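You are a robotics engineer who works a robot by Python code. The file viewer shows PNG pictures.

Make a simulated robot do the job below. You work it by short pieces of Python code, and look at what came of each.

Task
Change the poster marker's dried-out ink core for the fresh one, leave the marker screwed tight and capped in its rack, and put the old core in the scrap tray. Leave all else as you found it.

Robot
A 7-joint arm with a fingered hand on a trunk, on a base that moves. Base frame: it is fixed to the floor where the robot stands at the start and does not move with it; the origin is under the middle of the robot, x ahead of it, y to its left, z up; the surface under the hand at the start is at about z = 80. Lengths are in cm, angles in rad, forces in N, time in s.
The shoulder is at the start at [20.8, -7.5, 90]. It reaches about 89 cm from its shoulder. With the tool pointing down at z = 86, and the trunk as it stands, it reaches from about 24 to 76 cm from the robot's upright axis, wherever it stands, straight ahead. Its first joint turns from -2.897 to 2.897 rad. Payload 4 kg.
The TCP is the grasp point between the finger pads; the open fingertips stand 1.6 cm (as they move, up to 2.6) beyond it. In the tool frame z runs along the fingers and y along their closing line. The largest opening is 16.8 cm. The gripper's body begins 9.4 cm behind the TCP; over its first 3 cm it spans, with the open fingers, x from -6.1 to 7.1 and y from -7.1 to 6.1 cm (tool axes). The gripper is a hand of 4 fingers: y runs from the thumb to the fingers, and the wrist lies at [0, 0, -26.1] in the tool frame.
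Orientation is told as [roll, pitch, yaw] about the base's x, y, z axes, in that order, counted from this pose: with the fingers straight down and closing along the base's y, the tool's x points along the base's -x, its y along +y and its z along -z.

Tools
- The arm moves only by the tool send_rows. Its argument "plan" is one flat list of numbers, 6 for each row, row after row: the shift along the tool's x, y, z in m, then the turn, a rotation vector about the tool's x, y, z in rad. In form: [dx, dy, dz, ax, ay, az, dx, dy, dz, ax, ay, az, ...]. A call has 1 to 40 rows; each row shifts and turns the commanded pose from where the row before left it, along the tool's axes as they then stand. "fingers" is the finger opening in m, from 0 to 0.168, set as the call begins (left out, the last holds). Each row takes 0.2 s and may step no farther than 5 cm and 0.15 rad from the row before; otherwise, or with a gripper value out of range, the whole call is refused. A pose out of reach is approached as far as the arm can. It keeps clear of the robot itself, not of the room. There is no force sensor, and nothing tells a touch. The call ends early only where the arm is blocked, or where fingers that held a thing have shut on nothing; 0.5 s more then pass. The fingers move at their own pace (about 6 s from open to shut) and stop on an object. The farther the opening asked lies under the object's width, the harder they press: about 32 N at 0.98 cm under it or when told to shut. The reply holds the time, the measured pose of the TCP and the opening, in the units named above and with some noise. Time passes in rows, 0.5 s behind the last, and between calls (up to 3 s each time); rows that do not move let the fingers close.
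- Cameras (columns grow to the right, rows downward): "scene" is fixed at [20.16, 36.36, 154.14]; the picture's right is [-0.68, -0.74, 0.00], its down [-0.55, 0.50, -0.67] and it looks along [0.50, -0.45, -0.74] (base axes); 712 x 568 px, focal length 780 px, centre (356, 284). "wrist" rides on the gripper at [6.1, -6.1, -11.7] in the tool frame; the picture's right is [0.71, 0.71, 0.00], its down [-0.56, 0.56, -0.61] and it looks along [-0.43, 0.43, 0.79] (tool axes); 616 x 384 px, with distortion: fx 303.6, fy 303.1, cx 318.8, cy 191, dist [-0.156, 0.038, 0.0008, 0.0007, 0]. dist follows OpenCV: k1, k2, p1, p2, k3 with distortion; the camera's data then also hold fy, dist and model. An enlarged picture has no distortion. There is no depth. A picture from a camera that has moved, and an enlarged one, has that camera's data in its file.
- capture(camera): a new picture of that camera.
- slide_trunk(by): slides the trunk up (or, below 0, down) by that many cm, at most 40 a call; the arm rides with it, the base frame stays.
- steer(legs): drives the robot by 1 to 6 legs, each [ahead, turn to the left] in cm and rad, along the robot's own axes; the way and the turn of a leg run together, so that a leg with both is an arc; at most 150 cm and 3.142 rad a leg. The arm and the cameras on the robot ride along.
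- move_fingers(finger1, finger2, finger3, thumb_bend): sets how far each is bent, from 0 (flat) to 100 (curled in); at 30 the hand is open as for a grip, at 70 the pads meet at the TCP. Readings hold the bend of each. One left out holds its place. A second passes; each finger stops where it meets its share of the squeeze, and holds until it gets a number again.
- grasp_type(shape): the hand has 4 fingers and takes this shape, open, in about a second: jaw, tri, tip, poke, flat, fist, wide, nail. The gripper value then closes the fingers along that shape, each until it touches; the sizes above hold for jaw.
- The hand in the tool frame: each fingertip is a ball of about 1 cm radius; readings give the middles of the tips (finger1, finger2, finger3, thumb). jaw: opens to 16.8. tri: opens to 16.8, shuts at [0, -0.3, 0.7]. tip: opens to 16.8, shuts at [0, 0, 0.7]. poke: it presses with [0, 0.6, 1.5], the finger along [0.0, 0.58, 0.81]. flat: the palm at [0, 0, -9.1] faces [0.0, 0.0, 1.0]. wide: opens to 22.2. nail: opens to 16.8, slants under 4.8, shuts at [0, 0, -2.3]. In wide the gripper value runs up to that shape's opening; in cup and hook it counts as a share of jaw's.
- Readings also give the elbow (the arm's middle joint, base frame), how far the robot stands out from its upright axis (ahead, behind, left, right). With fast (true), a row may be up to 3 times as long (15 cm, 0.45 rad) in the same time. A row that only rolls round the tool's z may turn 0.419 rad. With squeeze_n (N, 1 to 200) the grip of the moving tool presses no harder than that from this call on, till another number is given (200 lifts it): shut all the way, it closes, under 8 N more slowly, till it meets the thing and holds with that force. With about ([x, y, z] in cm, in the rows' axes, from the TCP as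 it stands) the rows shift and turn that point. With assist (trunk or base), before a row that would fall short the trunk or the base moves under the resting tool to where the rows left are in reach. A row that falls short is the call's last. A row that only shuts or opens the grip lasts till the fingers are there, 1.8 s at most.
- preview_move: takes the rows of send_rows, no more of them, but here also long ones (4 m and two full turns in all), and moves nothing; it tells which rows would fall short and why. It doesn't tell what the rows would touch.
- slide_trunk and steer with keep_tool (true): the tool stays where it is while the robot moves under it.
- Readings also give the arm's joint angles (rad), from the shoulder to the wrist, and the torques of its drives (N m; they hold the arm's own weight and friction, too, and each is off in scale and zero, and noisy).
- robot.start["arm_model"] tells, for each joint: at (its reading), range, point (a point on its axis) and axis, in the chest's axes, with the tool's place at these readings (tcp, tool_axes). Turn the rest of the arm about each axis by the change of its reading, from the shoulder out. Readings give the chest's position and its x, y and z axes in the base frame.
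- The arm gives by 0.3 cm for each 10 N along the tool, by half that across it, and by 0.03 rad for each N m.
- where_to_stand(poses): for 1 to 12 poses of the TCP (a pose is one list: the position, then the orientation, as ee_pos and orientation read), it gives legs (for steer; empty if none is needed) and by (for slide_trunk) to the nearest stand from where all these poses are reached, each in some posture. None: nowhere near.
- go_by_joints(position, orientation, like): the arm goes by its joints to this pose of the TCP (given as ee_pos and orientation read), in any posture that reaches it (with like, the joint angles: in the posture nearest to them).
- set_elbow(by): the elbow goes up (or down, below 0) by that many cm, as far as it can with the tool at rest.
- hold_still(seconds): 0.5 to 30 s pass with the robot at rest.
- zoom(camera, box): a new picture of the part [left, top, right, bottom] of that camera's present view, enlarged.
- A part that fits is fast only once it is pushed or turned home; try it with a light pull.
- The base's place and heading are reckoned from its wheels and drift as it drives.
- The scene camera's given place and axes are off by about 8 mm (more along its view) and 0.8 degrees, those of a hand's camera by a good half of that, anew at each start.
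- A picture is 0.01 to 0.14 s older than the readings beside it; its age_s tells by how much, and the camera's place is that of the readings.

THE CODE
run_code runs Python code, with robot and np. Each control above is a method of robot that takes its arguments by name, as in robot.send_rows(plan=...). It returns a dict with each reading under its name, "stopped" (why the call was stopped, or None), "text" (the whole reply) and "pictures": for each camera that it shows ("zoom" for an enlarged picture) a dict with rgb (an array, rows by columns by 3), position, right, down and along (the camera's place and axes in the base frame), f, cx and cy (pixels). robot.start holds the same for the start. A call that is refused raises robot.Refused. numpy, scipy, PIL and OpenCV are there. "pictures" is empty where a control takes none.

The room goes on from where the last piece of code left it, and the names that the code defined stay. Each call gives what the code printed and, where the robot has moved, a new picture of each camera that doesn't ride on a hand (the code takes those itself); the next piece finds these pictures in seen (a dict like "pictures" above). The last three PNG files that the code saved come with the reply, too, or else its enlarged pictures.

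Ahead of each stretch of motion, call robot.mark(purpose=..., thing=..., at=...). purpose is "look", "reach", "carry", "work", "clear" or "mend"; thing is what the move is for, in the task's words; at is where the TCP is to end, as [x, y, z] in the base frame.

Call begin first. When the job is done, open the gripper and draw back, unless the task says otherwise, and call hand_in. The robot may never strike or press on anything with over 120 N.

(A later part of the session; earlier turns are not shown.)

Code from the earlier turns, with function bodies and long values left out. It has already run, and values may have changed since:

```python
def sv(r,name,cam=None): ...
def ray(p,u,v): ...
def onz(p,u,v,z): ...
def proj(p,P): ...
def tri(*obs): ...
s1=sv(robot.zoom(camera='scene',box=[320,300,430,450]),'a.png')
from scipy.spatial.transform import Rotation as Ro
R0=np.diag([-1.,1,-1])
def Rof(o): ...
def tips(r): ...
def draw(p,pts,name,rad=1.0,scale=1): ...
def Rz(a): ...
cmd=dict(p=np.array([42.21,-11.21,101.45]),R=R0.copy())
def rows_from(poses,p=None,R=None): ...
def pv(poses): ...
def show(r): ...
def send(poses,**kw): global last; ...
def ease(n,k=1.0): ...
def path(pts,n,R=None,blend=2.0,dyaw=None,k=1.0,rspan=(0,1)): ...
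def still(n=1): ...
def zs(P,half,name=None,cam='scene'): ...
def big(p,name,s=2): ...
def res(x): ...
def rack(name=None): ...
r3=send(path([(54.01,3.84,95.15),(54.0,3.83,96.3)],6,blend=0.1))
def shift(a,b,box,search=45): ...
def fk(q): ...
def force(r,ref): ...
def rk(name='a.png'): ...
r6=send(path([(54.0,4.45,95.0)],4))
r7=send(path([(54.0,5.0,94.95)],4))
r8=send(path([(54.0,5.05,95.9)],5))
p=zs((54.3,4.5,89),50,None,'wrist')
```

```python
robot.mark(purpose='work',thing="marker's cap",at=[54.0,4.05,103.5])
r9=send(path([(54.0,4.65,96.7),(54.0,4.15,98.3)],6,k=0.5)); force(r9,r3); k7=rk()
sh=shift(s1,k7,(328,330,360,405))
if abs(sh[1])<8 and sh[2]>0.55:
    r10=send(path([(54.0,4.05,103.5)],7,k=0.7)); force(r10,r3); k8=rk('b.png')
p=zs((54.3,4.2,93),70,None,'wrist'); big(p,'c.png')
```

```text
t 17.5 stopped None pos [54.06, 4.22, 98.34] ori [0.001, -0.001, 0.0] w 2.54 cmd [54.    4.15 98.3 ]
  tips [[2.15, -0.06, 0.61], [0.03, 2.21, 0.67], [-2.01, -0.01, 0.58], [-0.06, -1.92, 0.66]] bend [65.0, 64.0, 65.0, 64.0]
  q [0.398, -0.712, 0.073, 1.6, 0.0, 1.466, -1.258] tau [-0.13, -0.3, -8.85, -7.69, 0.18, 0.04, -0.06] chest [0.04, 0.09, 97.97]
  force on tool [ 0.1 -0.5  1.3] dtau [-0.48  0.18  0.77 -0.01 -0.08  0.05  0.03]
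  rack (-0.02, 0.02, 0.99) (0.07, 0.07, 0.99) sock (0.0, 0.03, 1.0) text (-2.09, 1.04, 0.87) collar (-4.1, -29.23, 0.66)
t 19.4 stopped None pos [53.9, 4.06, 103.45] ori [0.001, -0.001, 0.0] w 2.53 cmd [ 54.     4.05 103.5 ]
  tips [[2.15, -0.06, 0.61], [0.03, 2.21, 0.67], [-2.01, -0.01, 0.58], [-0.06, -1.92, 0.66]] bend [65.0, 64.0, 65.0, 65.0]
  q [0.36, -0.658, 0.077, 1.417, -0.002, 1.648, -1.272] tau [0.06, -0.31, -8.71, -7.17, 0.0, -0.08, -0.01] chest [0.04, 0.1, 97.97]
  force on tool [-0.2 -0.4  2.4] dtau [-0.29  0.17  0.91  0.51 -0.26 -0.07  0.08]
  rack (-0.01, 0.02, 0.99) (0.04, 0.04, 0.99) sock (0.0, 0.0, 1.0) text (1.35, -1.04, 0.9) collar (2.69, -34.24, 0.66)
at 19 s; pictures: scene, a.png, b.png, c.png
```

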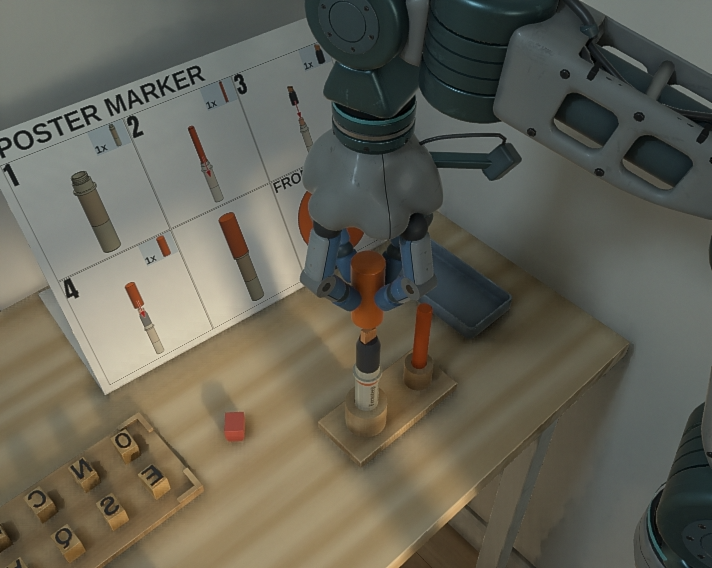

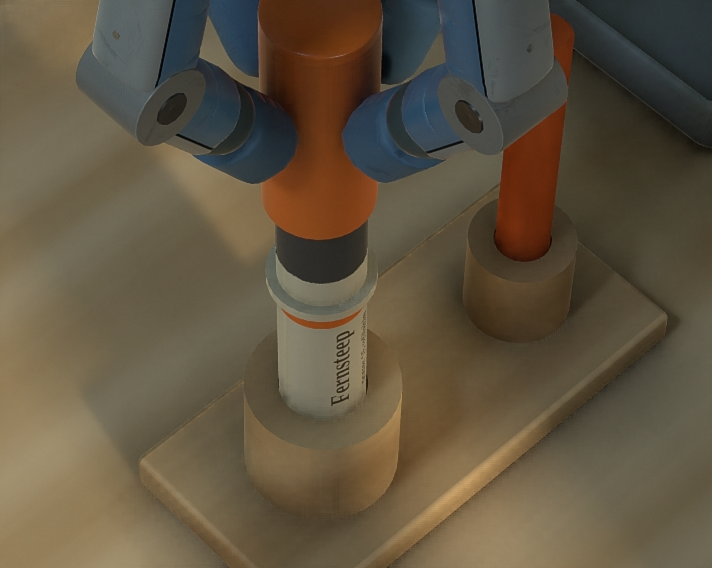

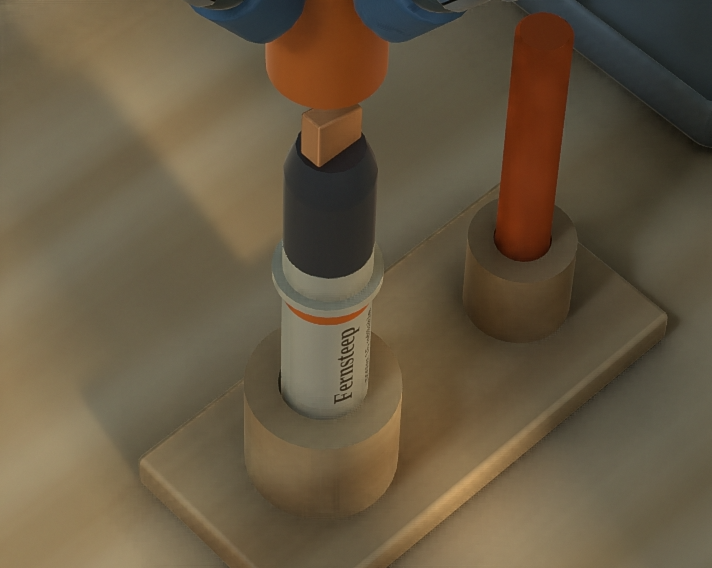

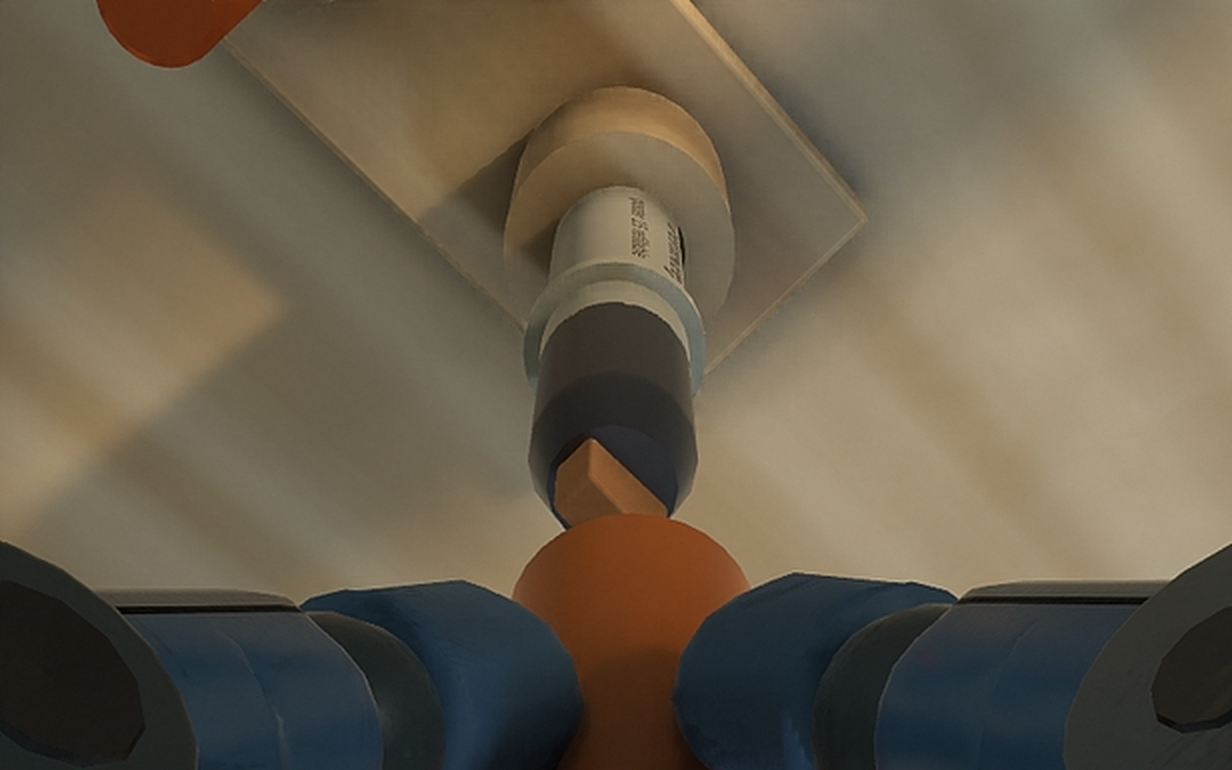

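```python
def zfront(p,v,r,c=(53.55,4.22)):
    d=np.array(p['position'][:2])-c; d/=np.linalg.norm(d); P=np.array(c)+r*d
    zz=np.linspace(78,110,3201); vv=np.array([proj(p,[P[0],P[1],z])[1] for z in zz]); return round(zz[np.argmin(abs(vv-v))],2)
print('cap top',zfront(s1,139,1.5),'cap bottom',zfront(s1,311.5,1.5),'socket top',zfront(s1,447,2.2),'rack top',zfront(s1,517,2.2))
print('holder bottom',zfront(k8,278.5,1.2),'cyl top',zfront(k8,211,1.2),'cone top',zfront(k8,174,0.85),'nib top',zfront(k8,126,0.75))
CAP=np.array([48,19.5])
robot.mark(purpose='carry',thing="marker's cap",at=[48,19.5,84.85])
r11=send(path([(CAP[0]+1,CAP[1]-2.5,103.5),(CAP[0],CAP[1],90),(CAP[0],CAP[1],85.3)],16,blend=[8,3]))
force(r11,r10)
p=zs((47.6,19.7,83),50,'a.png')
p=zs((48,19.5,81),70,None,'wrist'); big(p,'c.png')
```

```text
cap top 97.65 cap bottom 90.41 socket top 85.01 rack top 81.39
holder bottom 91.46 cyl top 94.36 cone top 95.43 nib top 97.22
t 23.1 stopped None pos [47.89, 19.64, 85.26] ori [0.001, -0.001, 0.0] w 2.52 cmd [48.  19.5 85.3]
  tips [[2.15, -0.06, 0.61], [0.03, 2.21, 0.67], [-2.01, -0.01, 0.58], [-0.06, -1.92, 0.66]] bend [65.0, 64.0, 65.0, 65.0]
  q [0.159, -0.873, 0.155, 1.967, 0.0, 1.021, -0.855] tau [0.6, -0.73, -9.71, -6.65, 0.15, -0.08, -0.05] chest [0.03, 0.1, 97.97]
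  force on tool [ 0.   0.6 -1.4] dtau [ 0.54 -0.42 -1.    0.52  0.15  0.   -0.04]
at 23 s; pictures: scene, a.png, c.png
```

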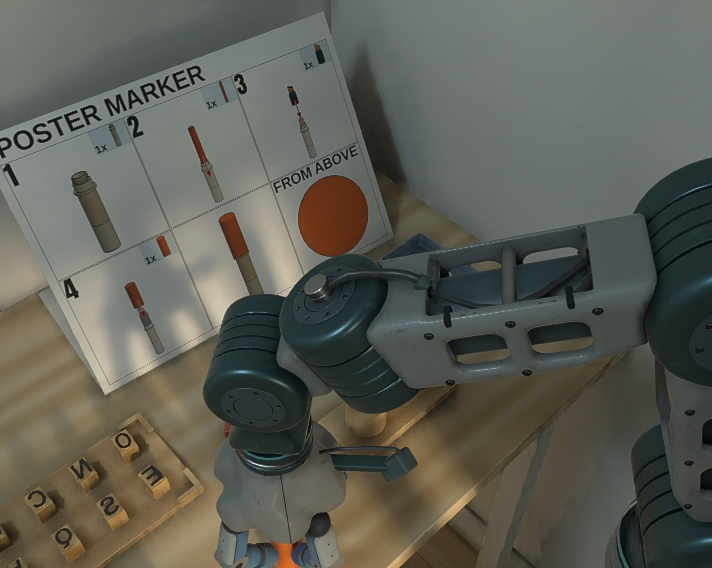

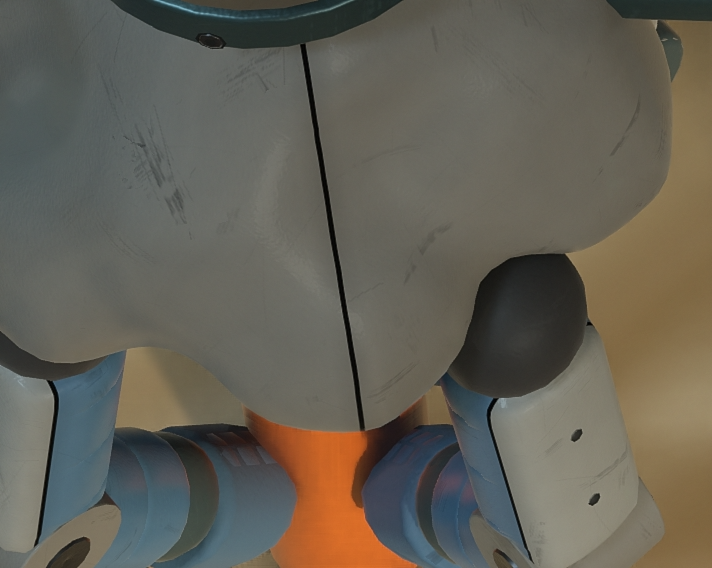

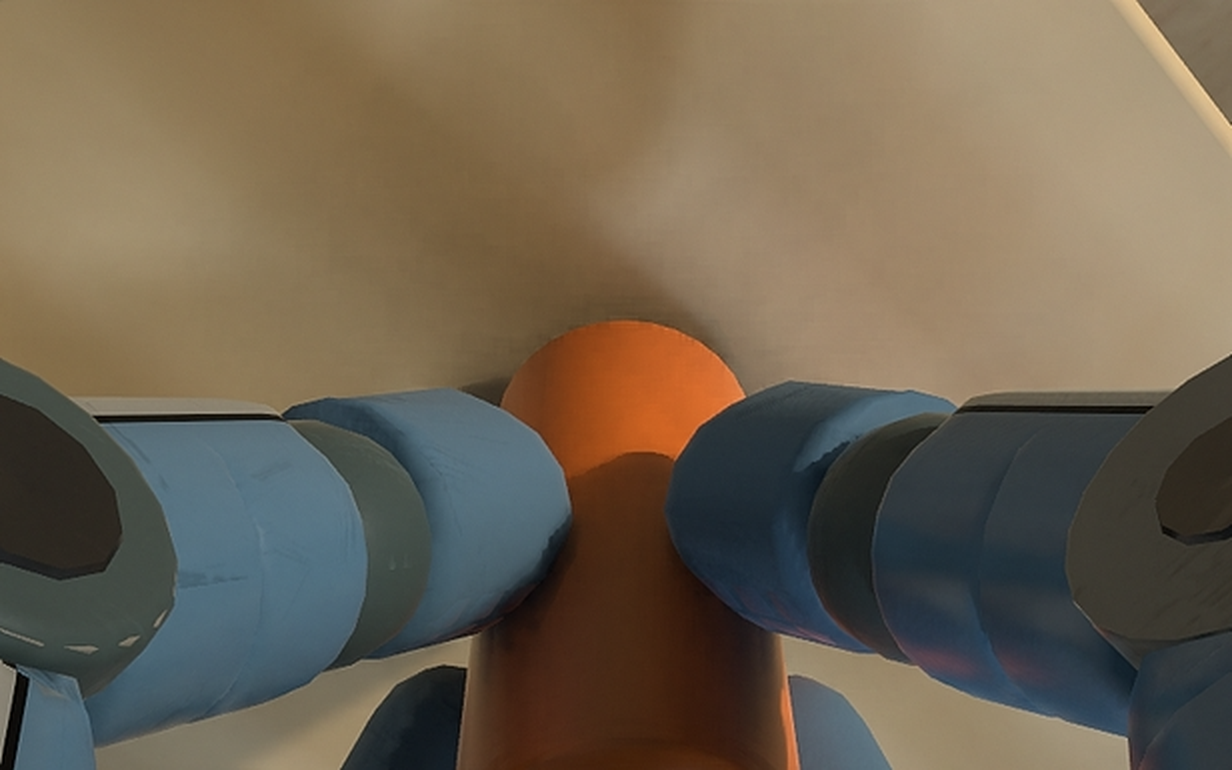

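```python
for z in (84.75,84.5,84.3):
    r12=send(path([(CAP[0],CAP[1],z)],2)); F=force(r12,r11)
    if F[2]>1.5: break
p=zs((48,19.5,81),70,None,'wrist'); big(p,'c.png')
```

```text
t 24.0 stopped None pos [48.16, 19.59, 84.75] ori [0.001, -0.001, 0.0] w 2.48 cmd [48.   19.5  84.75]
  tips [[2.15, -0.06, 0.61], [0.03, 2.21, 0.67], [-2.01, -0.01, 0.58], [-0.06, -1.92, 0.66]] bend [65.0, 64.0, 65.0, 65.0]
  q [0.161, -0.873, 0.164, 1.974, 0.0, 1.004, -0.859] tau [0.31, -0.5, -9.79, -6.77, 0.1, 0.01, -0.05] chest [0.03, 0.1, 97.97]
  force on tool [ 0.3  0.  -0.5] dtau [-0.29  0.23 -0.08 -0.12 -0.05  0.09  0.  ]
t 24.9 stopped None pos [47.97, 19.61, 84.75] ori [0.001, -0.003, -0.002] w 2.49 cmd [48.  19.5 84.5]
  tips [[2.15, -0.06, 0.61], [0.03, 2.21, 0.67], [-2.01, -0.01, 0.58], [-0.06, -1.92, 0.66]] bend [65.0, 64.0, 65.0, 65.0]
  q [0.159, -0.874, 0.166, 1.974, 0.002, 1.0, -0.857] tau [-0.63, -1.03, -8.02, -5.56, -0.17, -0.05, -0.06] chest [0.02, 0.08, 97.97]
  force on tool [ 1.2 -1.4  4.7] dtau [-1.23 -0.3   1.69  1.09 -0.32  0.03 -0.01]
at 25 s; pictures: scene, c.png
```

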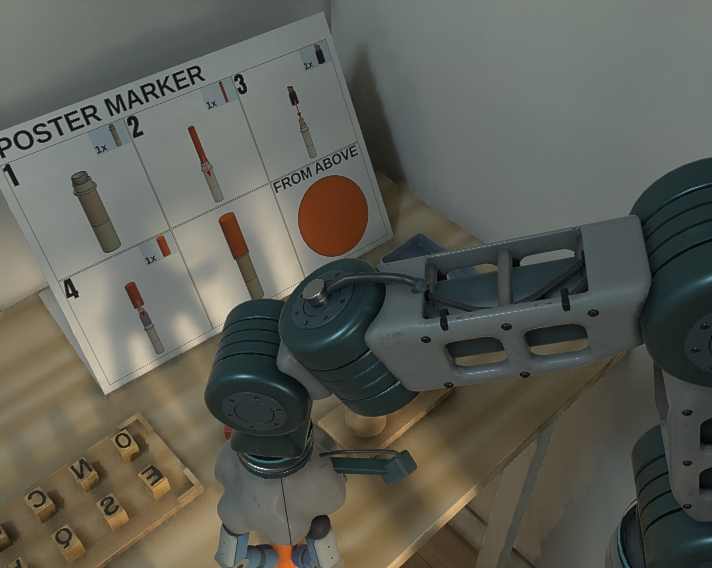

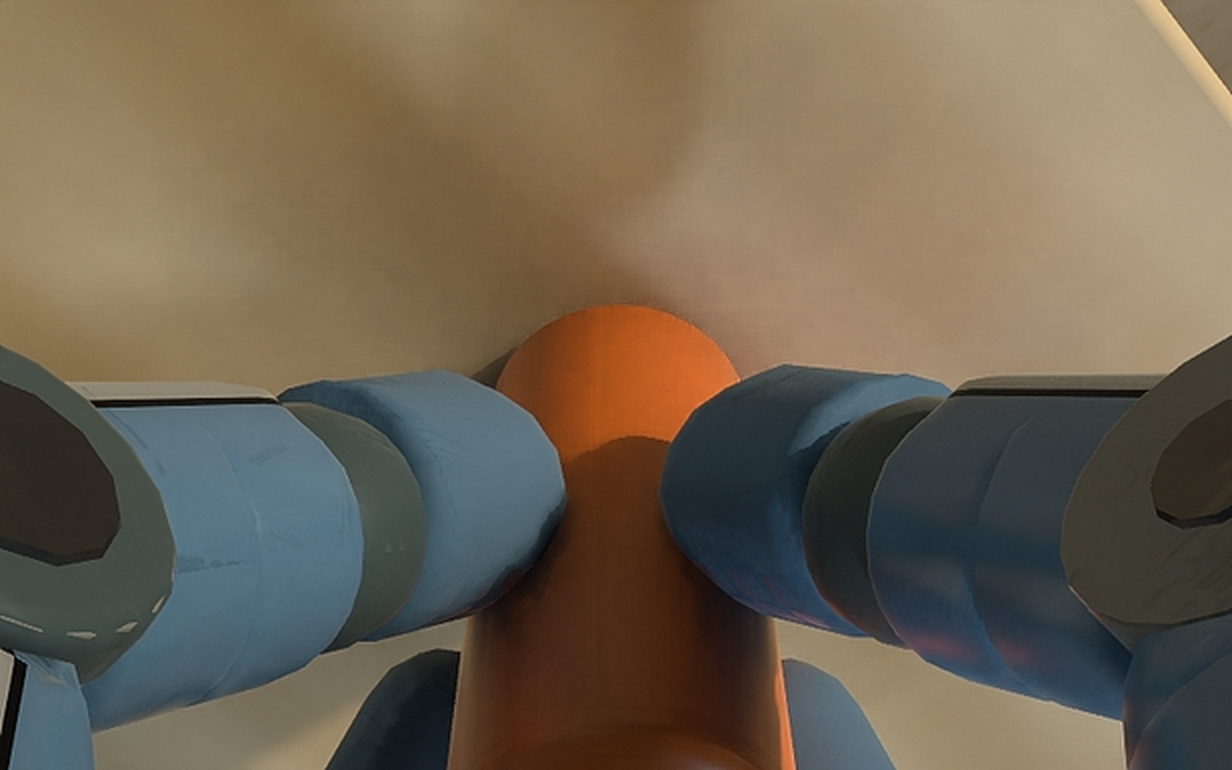

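```python
robot.mark(purpose='clear',thing="marker's cap",at=[48,19.5,91])
r=send(path([(CAP[0],CAP[1],84.65)],1)+[(np.array([CAP[0],CAP[1],84.7]),cmd['R'])]*2,fingers=0.048)
wcap=robot.capture(camera='wrist')['pictures']['wrist']; big(wcap,'a.png')
robot.mark(purpose='reach',thing="marker's nib holder",at=[54.0,3.88,93.45])
yaw=-1.5*np.pi
P=path([(CAP[0],CAP[1],101.5),(54.0,3.88,101.5),(54.0,3.88,99.3)],26,dyaw=yaw,blend=[8,2],rspan=(0.12,0.98),k=0.7)
r13=send(P,fast=True)
p=zs((53.55,4.2,96),50,'b.png')
w4=robot.capture(camera='wrist')['pictures']['wrist']; big(w4,'c.png')
```

```text
t 25.9 stopped None pos [48.03, 19.45, 84.68] ori [0.001, -0.001, 0.0] w 5.07 cmd [48.  19.5 84.7]
  tips [[3.41, 0.11, 0.6], [-0.03, 3.52, 0.69], [-3.44, 0.01, 0.61], [0.1, -3.38, 0.71]] bend [59.0, 58.0, 58.0, 58.0]
  q [0.159, -0.873, 0.168, 1.976, 0.0, 1.0, -0.857] tau [0.28, -0.45, -9.63, -6.77, 0.04, -0.03, -0.05] chest [0.03, 0.1, 97.96]
t 31.5 stopped None pos [53.98, 3.98, 99.3] ori [-0.001, -0.003, 1.567] w 4.93 cmd [54.    3.88 99.3 ]
  tips [[3.41, 0.11, 0.6], [0.03, 3.34, 0.59], [-3.44, 0.01, 0.61], [-0.04, -3.28, 0.72]] bend [59.0, 59.0, 58.0, 58.0]
  q [-0.6, 0.546, 0.311, 1.257, 1.398, 1.574, 1.801] tau [0.9, -0.59, -11.24, -6.18, 0.14, -0.18, -0.03] chest [0.05, 0.12, 97.92]
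at 31 s; pictures: scene, a.png, b.png, c.png
```

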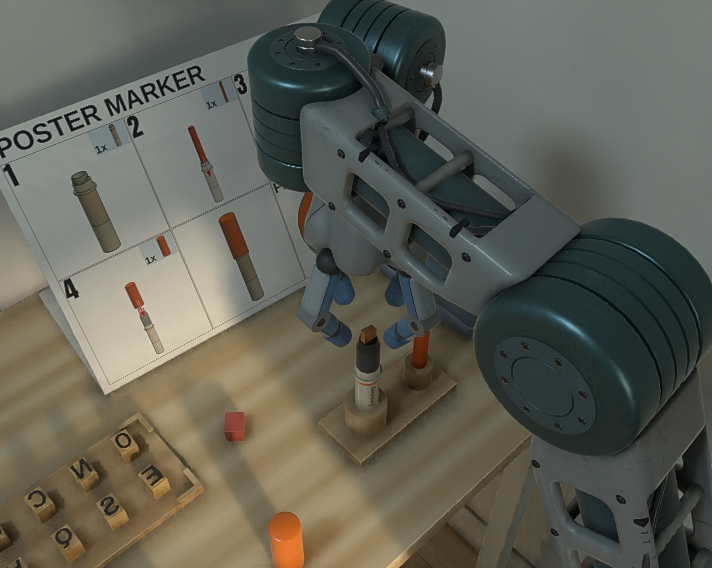

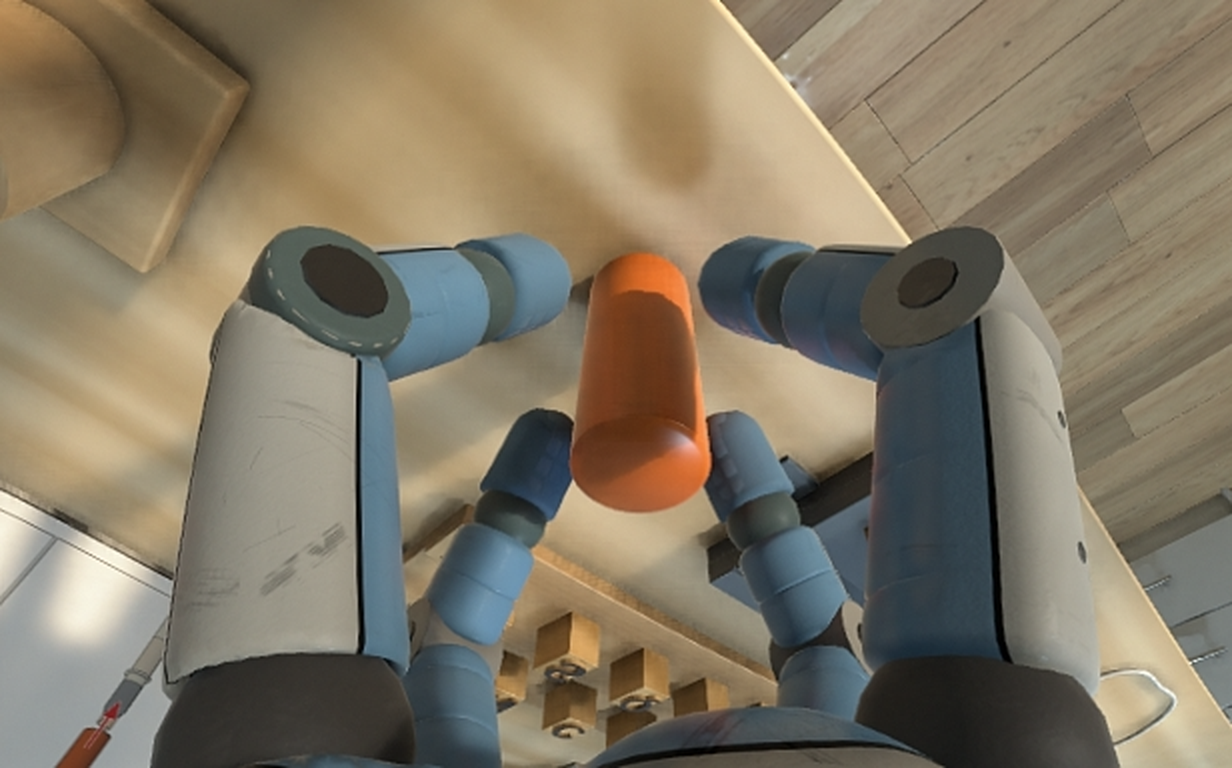

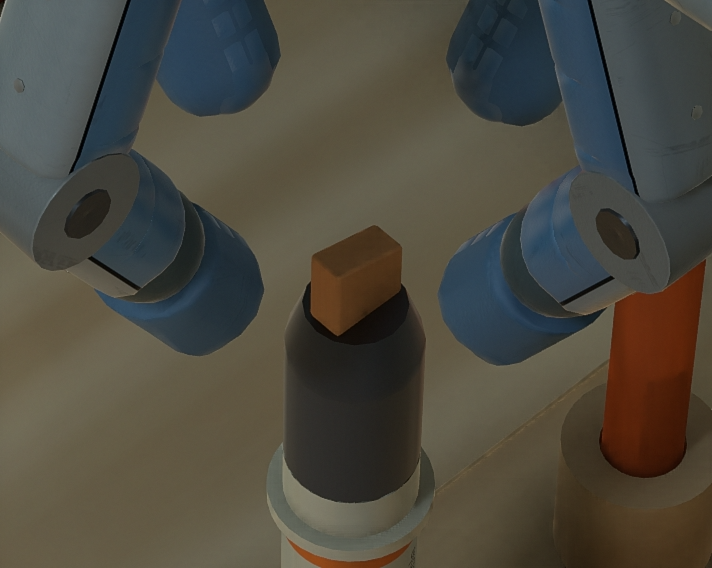

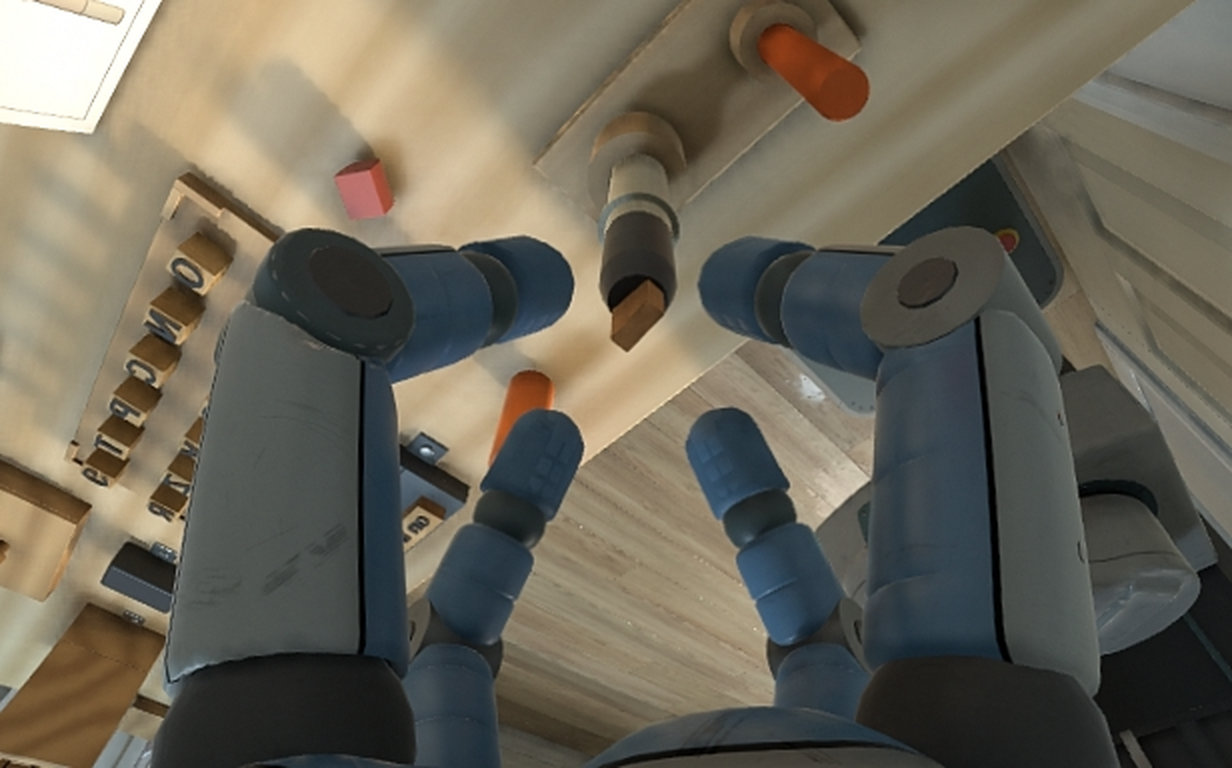

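```python
M=np.array([53.98,3.84])
robot.mark(purpose='reach',thing="marker's nib holder",at=[M[0],M[1],93.5])
r14=send(path([(M[0],M[1],93.5)],7),fingers=0.036)
r15=send(still(1),fingers=0.0,squeeze_n=32); force(r15,r14)
k9=rk('a.png')
w5=robot.capture(camera='wrist')['pictures']['wrist']; big(w5,'b.png')
p=zs((54.0,3.9,93),60,None,'wrist'); big(p,'c.png')
```

```text
t 33.3 stopped None pos [53.98, 3.92, 93.53] ori [0.001, -0.005, 1.57] w 3.58 cmd [53.98  3.84 93.5 ]
  tips [[2.72, -0.03, 0.79], [0.03, 2.73, 0.72], [-2.69, -0.01, 0.63], [0.08, -2.9, 0.74]] bend [62.0, 62.0, 62.0, 61.0]
  q [-1.134, 1.229, 0.686, 0.885, 1.398, 1.574, 1.651] tau [0.31, 0.02, -14.06, -6.6, 0.17, -0.19, -0.1] chest [-0.01, 0.11, 98.0]
t 34.7 stopped None pos [54.02, 3.93, 93.5] ori [0.001, -0.005, 1.57] w 2.2 cmd [53.98  3.84 93.5 ]
  tips [[1.76, 0.0, 0.48], [-0.01, 1.77, 0.57], [-1.88, -0.03, 0.55], [0.02, -1.72, 0.48]] bend [67.0, 66.0, 66.0, 65.0]
  q [-1.136, 1.229, 0.686, 0.885, 1.4, 1.574, 1.649] tau [0.8, -0.78, -15.26, -6.45, -0.05, -0.18, -0.02] chest [0.03, 0.1, 97.99]
  force on tool [-0.7 -0.1 -1.9] dtau [ 0.49 -0.8  -1.2   0.15 -0.22  0.01  0.08]
  rack (-0.09, -0.28, 0.84) (15.0, 15.0, -0.01) sock (0.41, -2.7, 0.57) text (2.14, -2.06, 0.7) collar (1.93, -0.69, 0.54)
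at 35 s; pictures: scene, a.png, b.png, c.png
```

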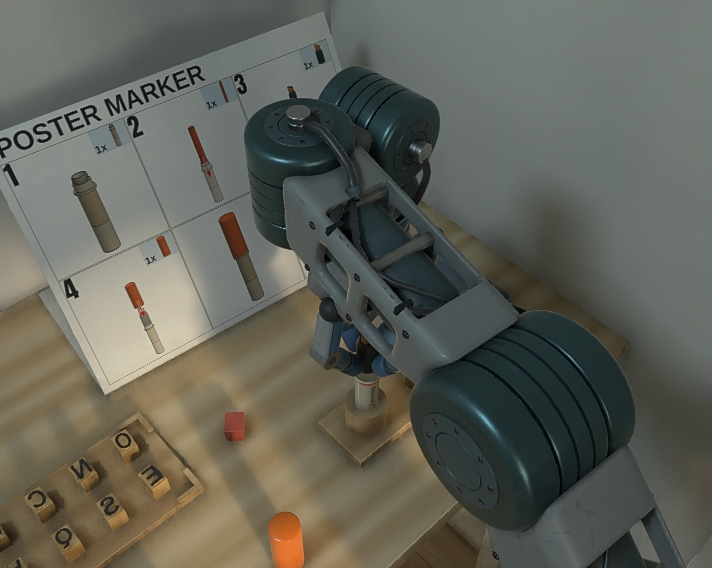

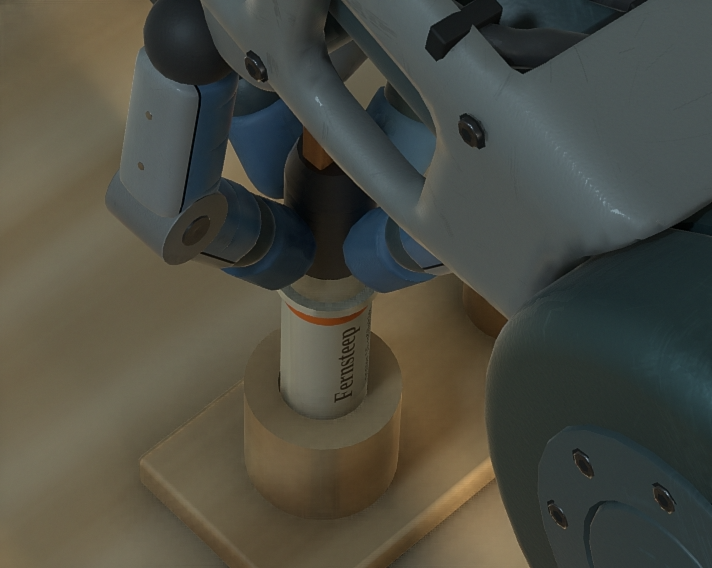

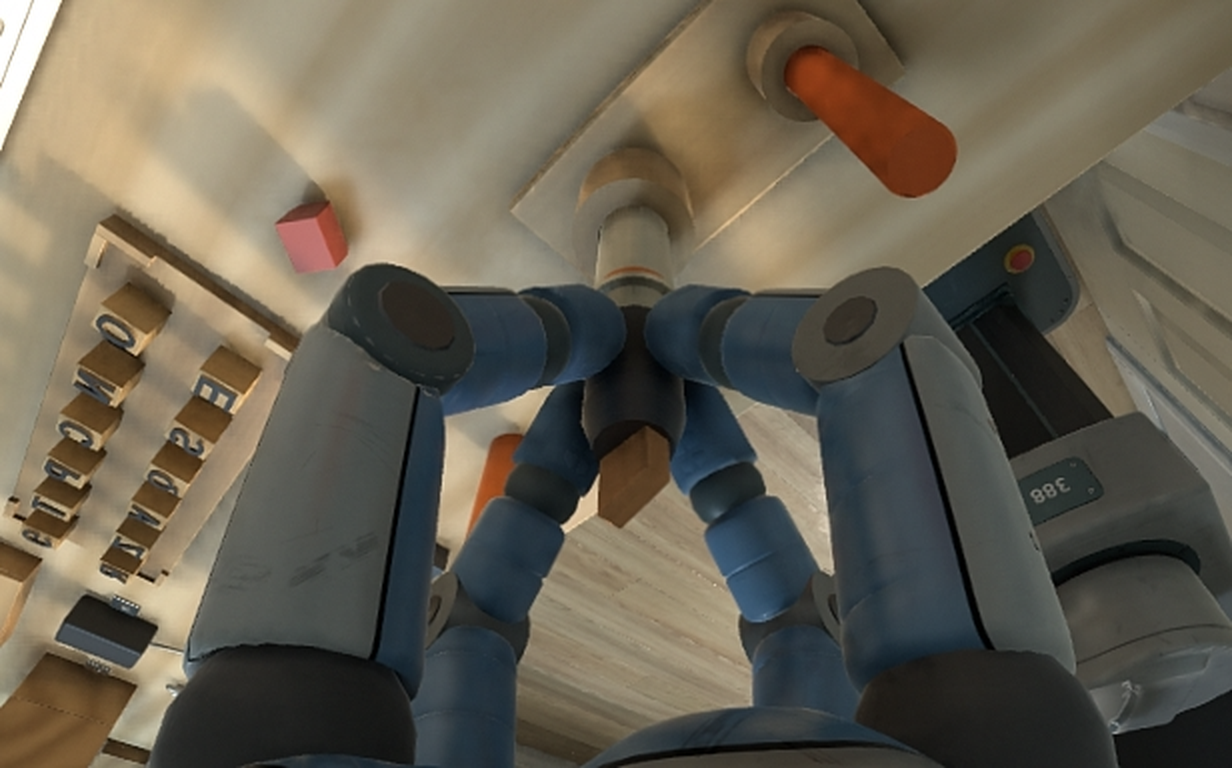

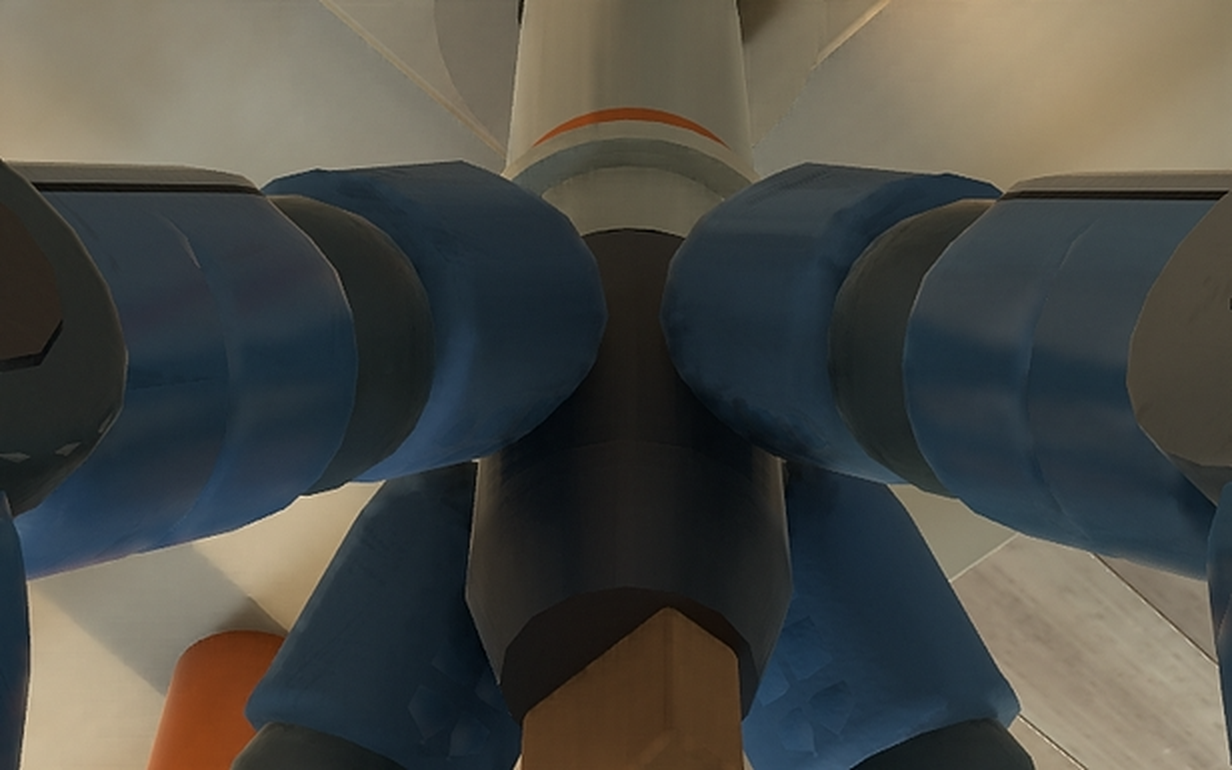

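```python
def Rx(a): return Ro.from_rotvec([a,0,0]).as_matrix()
C=np.array([54.0,3.89])
def lp(off,z,yaw,tilt=None):
    t=min(off,0.5)*0.09 if tilt is None else tilt
    return (np.array([C[0],C[1]+off,z]),Rx(-t)@Rz(yaw)@R0)
robot.mark(purpose='work',thing="marker's nib holder",at=[54.0,4.89,93.5])
P=[lp(o,93.5,yaw) for o in (0.2,0.5,0.8,1.0)]+[lp(1.0,93.5,yaw+a) for a in np.linspace(0.1,0.8,6)]
yaw+=0.8
r16=send(P); force(r16,r15)
k10=rk('a.png')
w6=robot.capture(camera='wrist')['pictures']['wrist']; big(w6,'b.png')
```

```text
t 37.3 stopped None pos [54.01, 4.55, 93.56] ori [0.034, 0.037, 2.37] w 2.2 cmd [54.    4.89 93.5 ]
  tips [[1.69, 0.0, 0.66], [-0.01, 1.77, 0.57], [-1.77, 0.0, 0.49], [0.02, -1.72, 0.48]] bend [67.0, 66.0, 66.0, 65.0]
  q [-1.309, 1.401, 0.649, 0.949, 0.941, 1.51, 1.311] tau [-2.38, -3.96, -14.98, -6.62, -0.13, 1.85, -0.07] chest [0.0, -0.07, 98.04]
  force on tool [ 1.9 -7.5 -0.4] dtau [-3.18 -3.18  0.28 -0.17 -0.08  2.03 -0.05]
  rack (-0.14, -0.26, 0.84) (-15.0, 12.21, 0.04) sock (0.75, -3.02, 0.71) text (-2.2, -0.08, 0.51) collar (24.89, -40.78, 0.4)
at 37 s; pictures: scene, a.png, b.png
```

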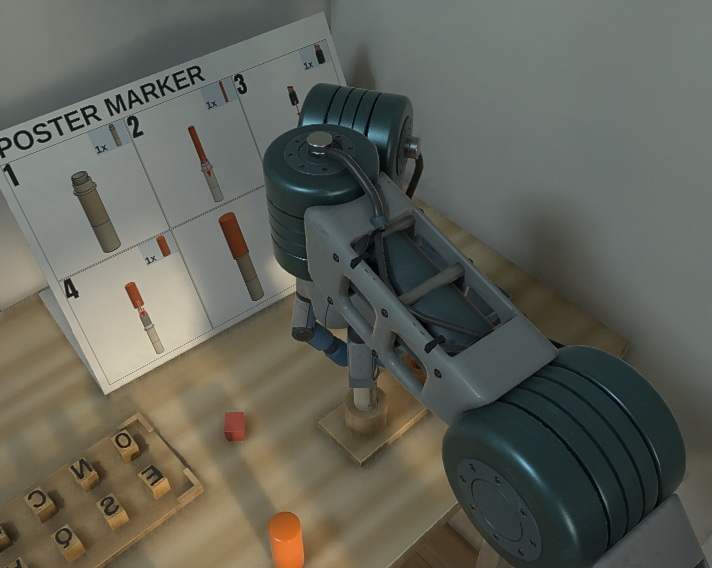

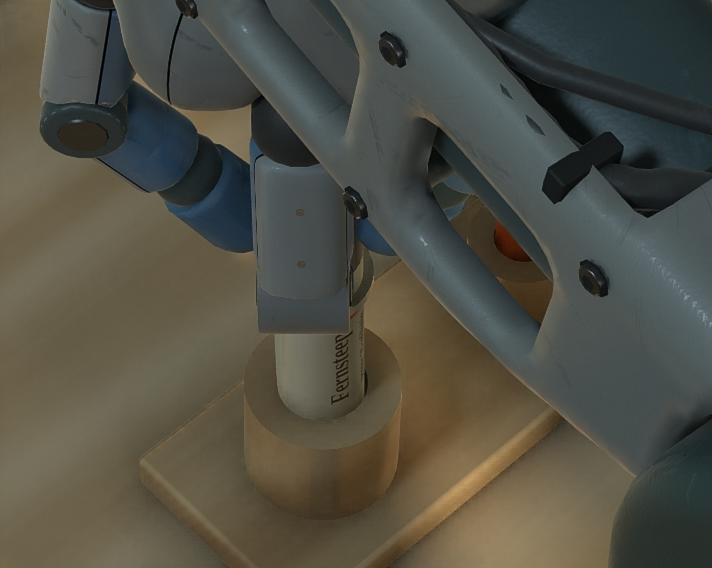

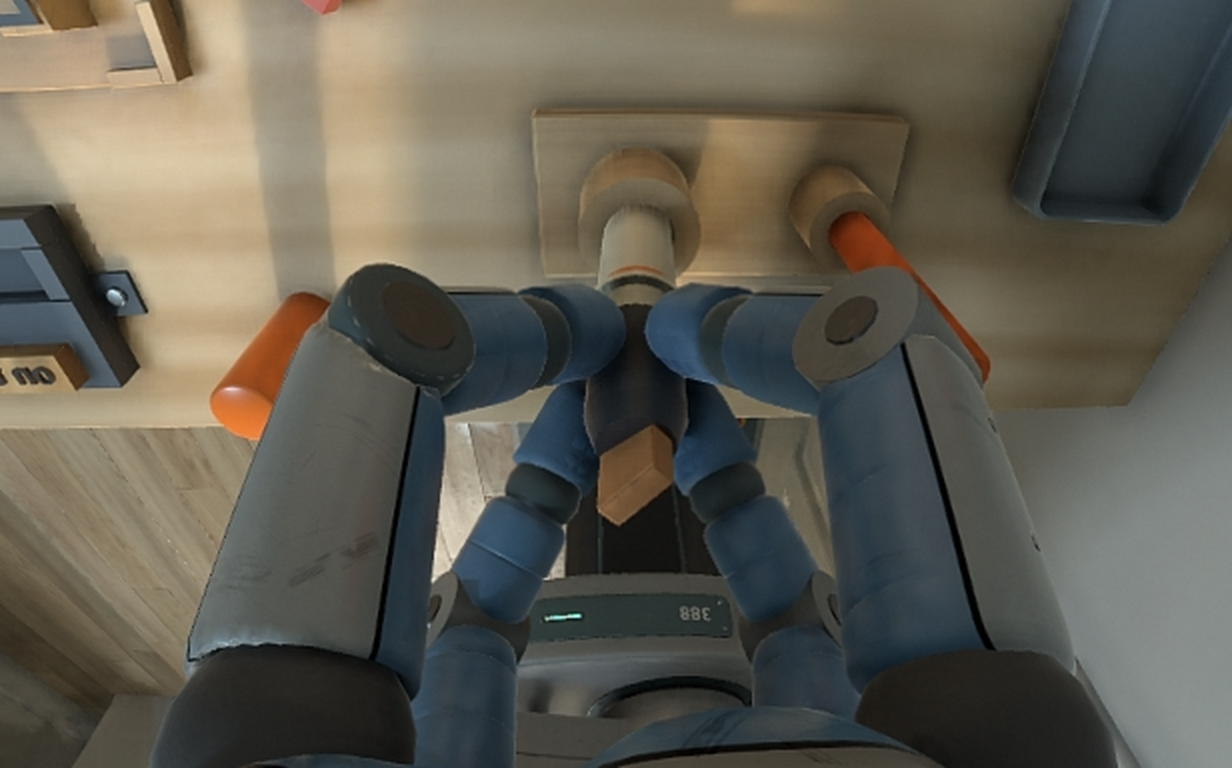

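```python
def turn(y1,o0,o1,z0,z1,step=0.25,oramp=0.25):
    global yaw
    n=int(np.ceil(abs(y1-yaw)/step*1.15)); s=ease(n,0.3)
    P=[lp(o0+(o1-o0)*min(1,u/oramp),z0+(z1-z0)*u,yaw+(y1-yaw)*u) for u in s]; yaw=y1
    return P
robot.mark(purpose='work',thing="marker's nib holder",at=[54.0,4.59,93.7])
r17=send(turn(0,1.0,0.7,93.5,93.72),fast=True); force(r17,r3)
k11=rk('a.png')
w7=robot.capture(camera='wrist')['pictures']['wrist']; big(w7,'b.png')
WB=[237,80,397,180]
def wzoom(name='c.png',box=WB):
    p=robot.zoom(camera='wrist',box=box)['pictures']['zoom']; big(p,name); return p
g1=wzoom()
```

```text
t 41.5 stopped None pos [53.97, 4.5, 93.65] ori [-0.043, 0.004, 0.0] w 2.19 cmd [54.    4.59 93.72]
  tips [[1.69, 0.0, 0.66], [-0.01, 1.77, 0.57], [-1.77, 0.0, 0.49], [0.04, -1.82, 0.54]] bend [67.0, 66.0, 66.0, 65.0]
  q [-0.955, 1.121, 0.279, 1.503, 0.195, 1.353, -1.93] tau [-3.16, -3.14, -12.09, -7.71, -0.8, 0.23, -0.06] chest [-0.04, 0.06, 97.83]
  force on tool [-1.1 -7.2 -4.2] dtau [-3.51 -2.66 -2.47 -0.03 -1.06  0.24  0.03]
  rack (-0.11, -0.25, 0.83) (0.41, 0.21, 0.8) sock (-0.1, -2.64, 0.5) text (2.7, -5.31, 0.47) collar (-9.94, 2.08, 0.48)
at 41 s; pictures: scene, a.png, b.png, c.png
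```

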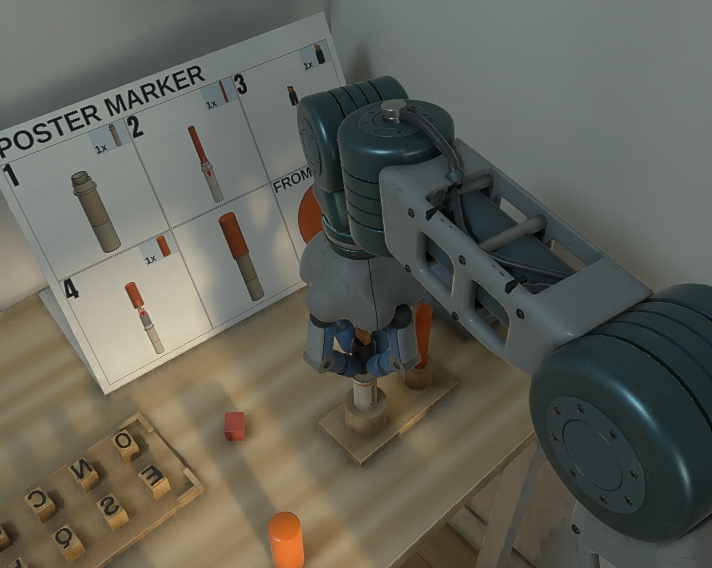

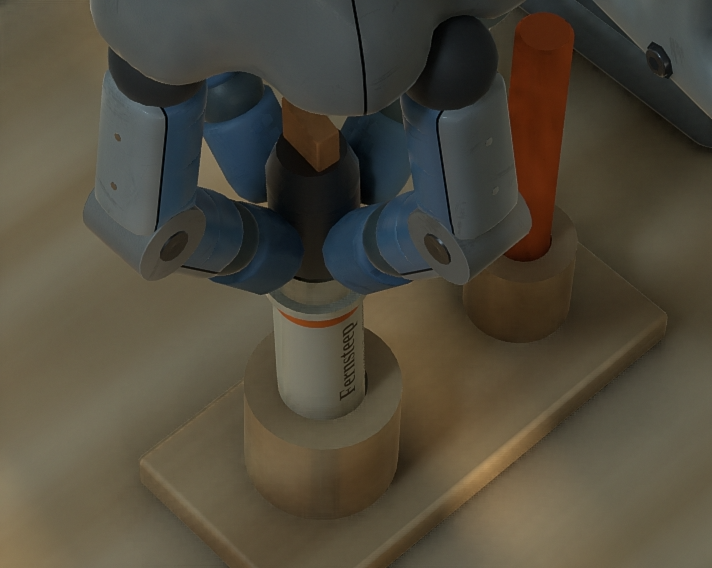

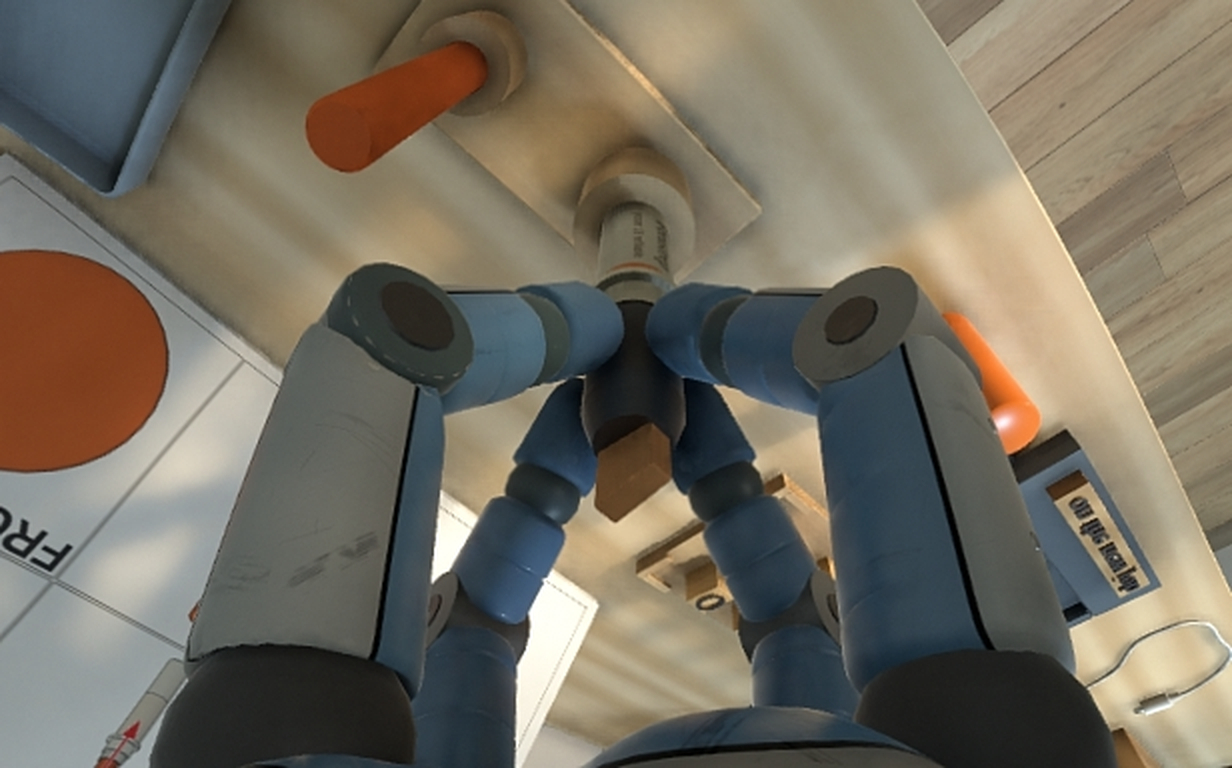

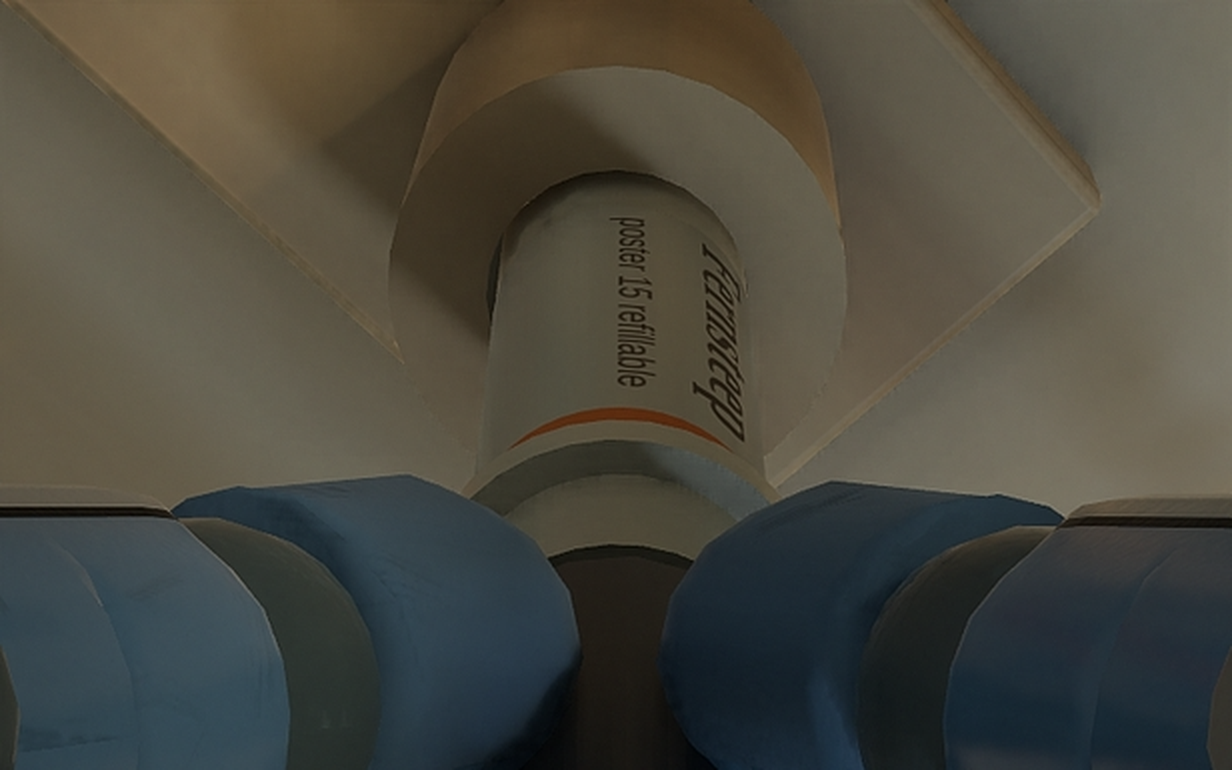

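```python
P=turn(np.pi/2,0.7,0.65,93.72,93.72)+[lp(o,93.72,np.pi/2) for o in (0.45,0.2,0.0)]
r18=send(P,fast=True); force(r18,r3); print(r18['elbow'])
k12=rk('a.png')
p=zs((53.55,4.2,92),30,'b.png')
g2=wzoom()
```

```text
t 44.5 stopped None pos [53.98, 4.03, 93.67] ori [0.004, 0.004, 1.572] w 2.2 cmd [54.    3.89 93.72]
  tips [[1.69, 0.0, 0.66], [-0.01, 1.77, 0.57], [-1.77, 0.0, 0.49], [0.04, -1.82, 0.54]] bend [67.0, 66.0, 66.0, 65.0]
  q [0.157, -0.367, 0.007, 1.84, 0.007, 1.299, -2.943] tau [0.46, 0.04, -8.38, -7.57, 0.0, -0.12, -0.01] chest [-0.05, 0.0, 97.93]
  force on tool [-0.6  0.1  2.7] dtau [ 0.11  0.52  1.24  0.11 -0.26 -0.11  0.08]
[25.86, -1.83, 124.15]
  rack (-0.01, 0.02, 0.99) (0.33, 0.03, 0.78) sock (0.0, 0.0, 1.0) text (8.3, -6.93, 0.44) collar (0.55, -2.59, 0.65)
at 45 s; pictures: scene, a.png, b.png, c.png
```

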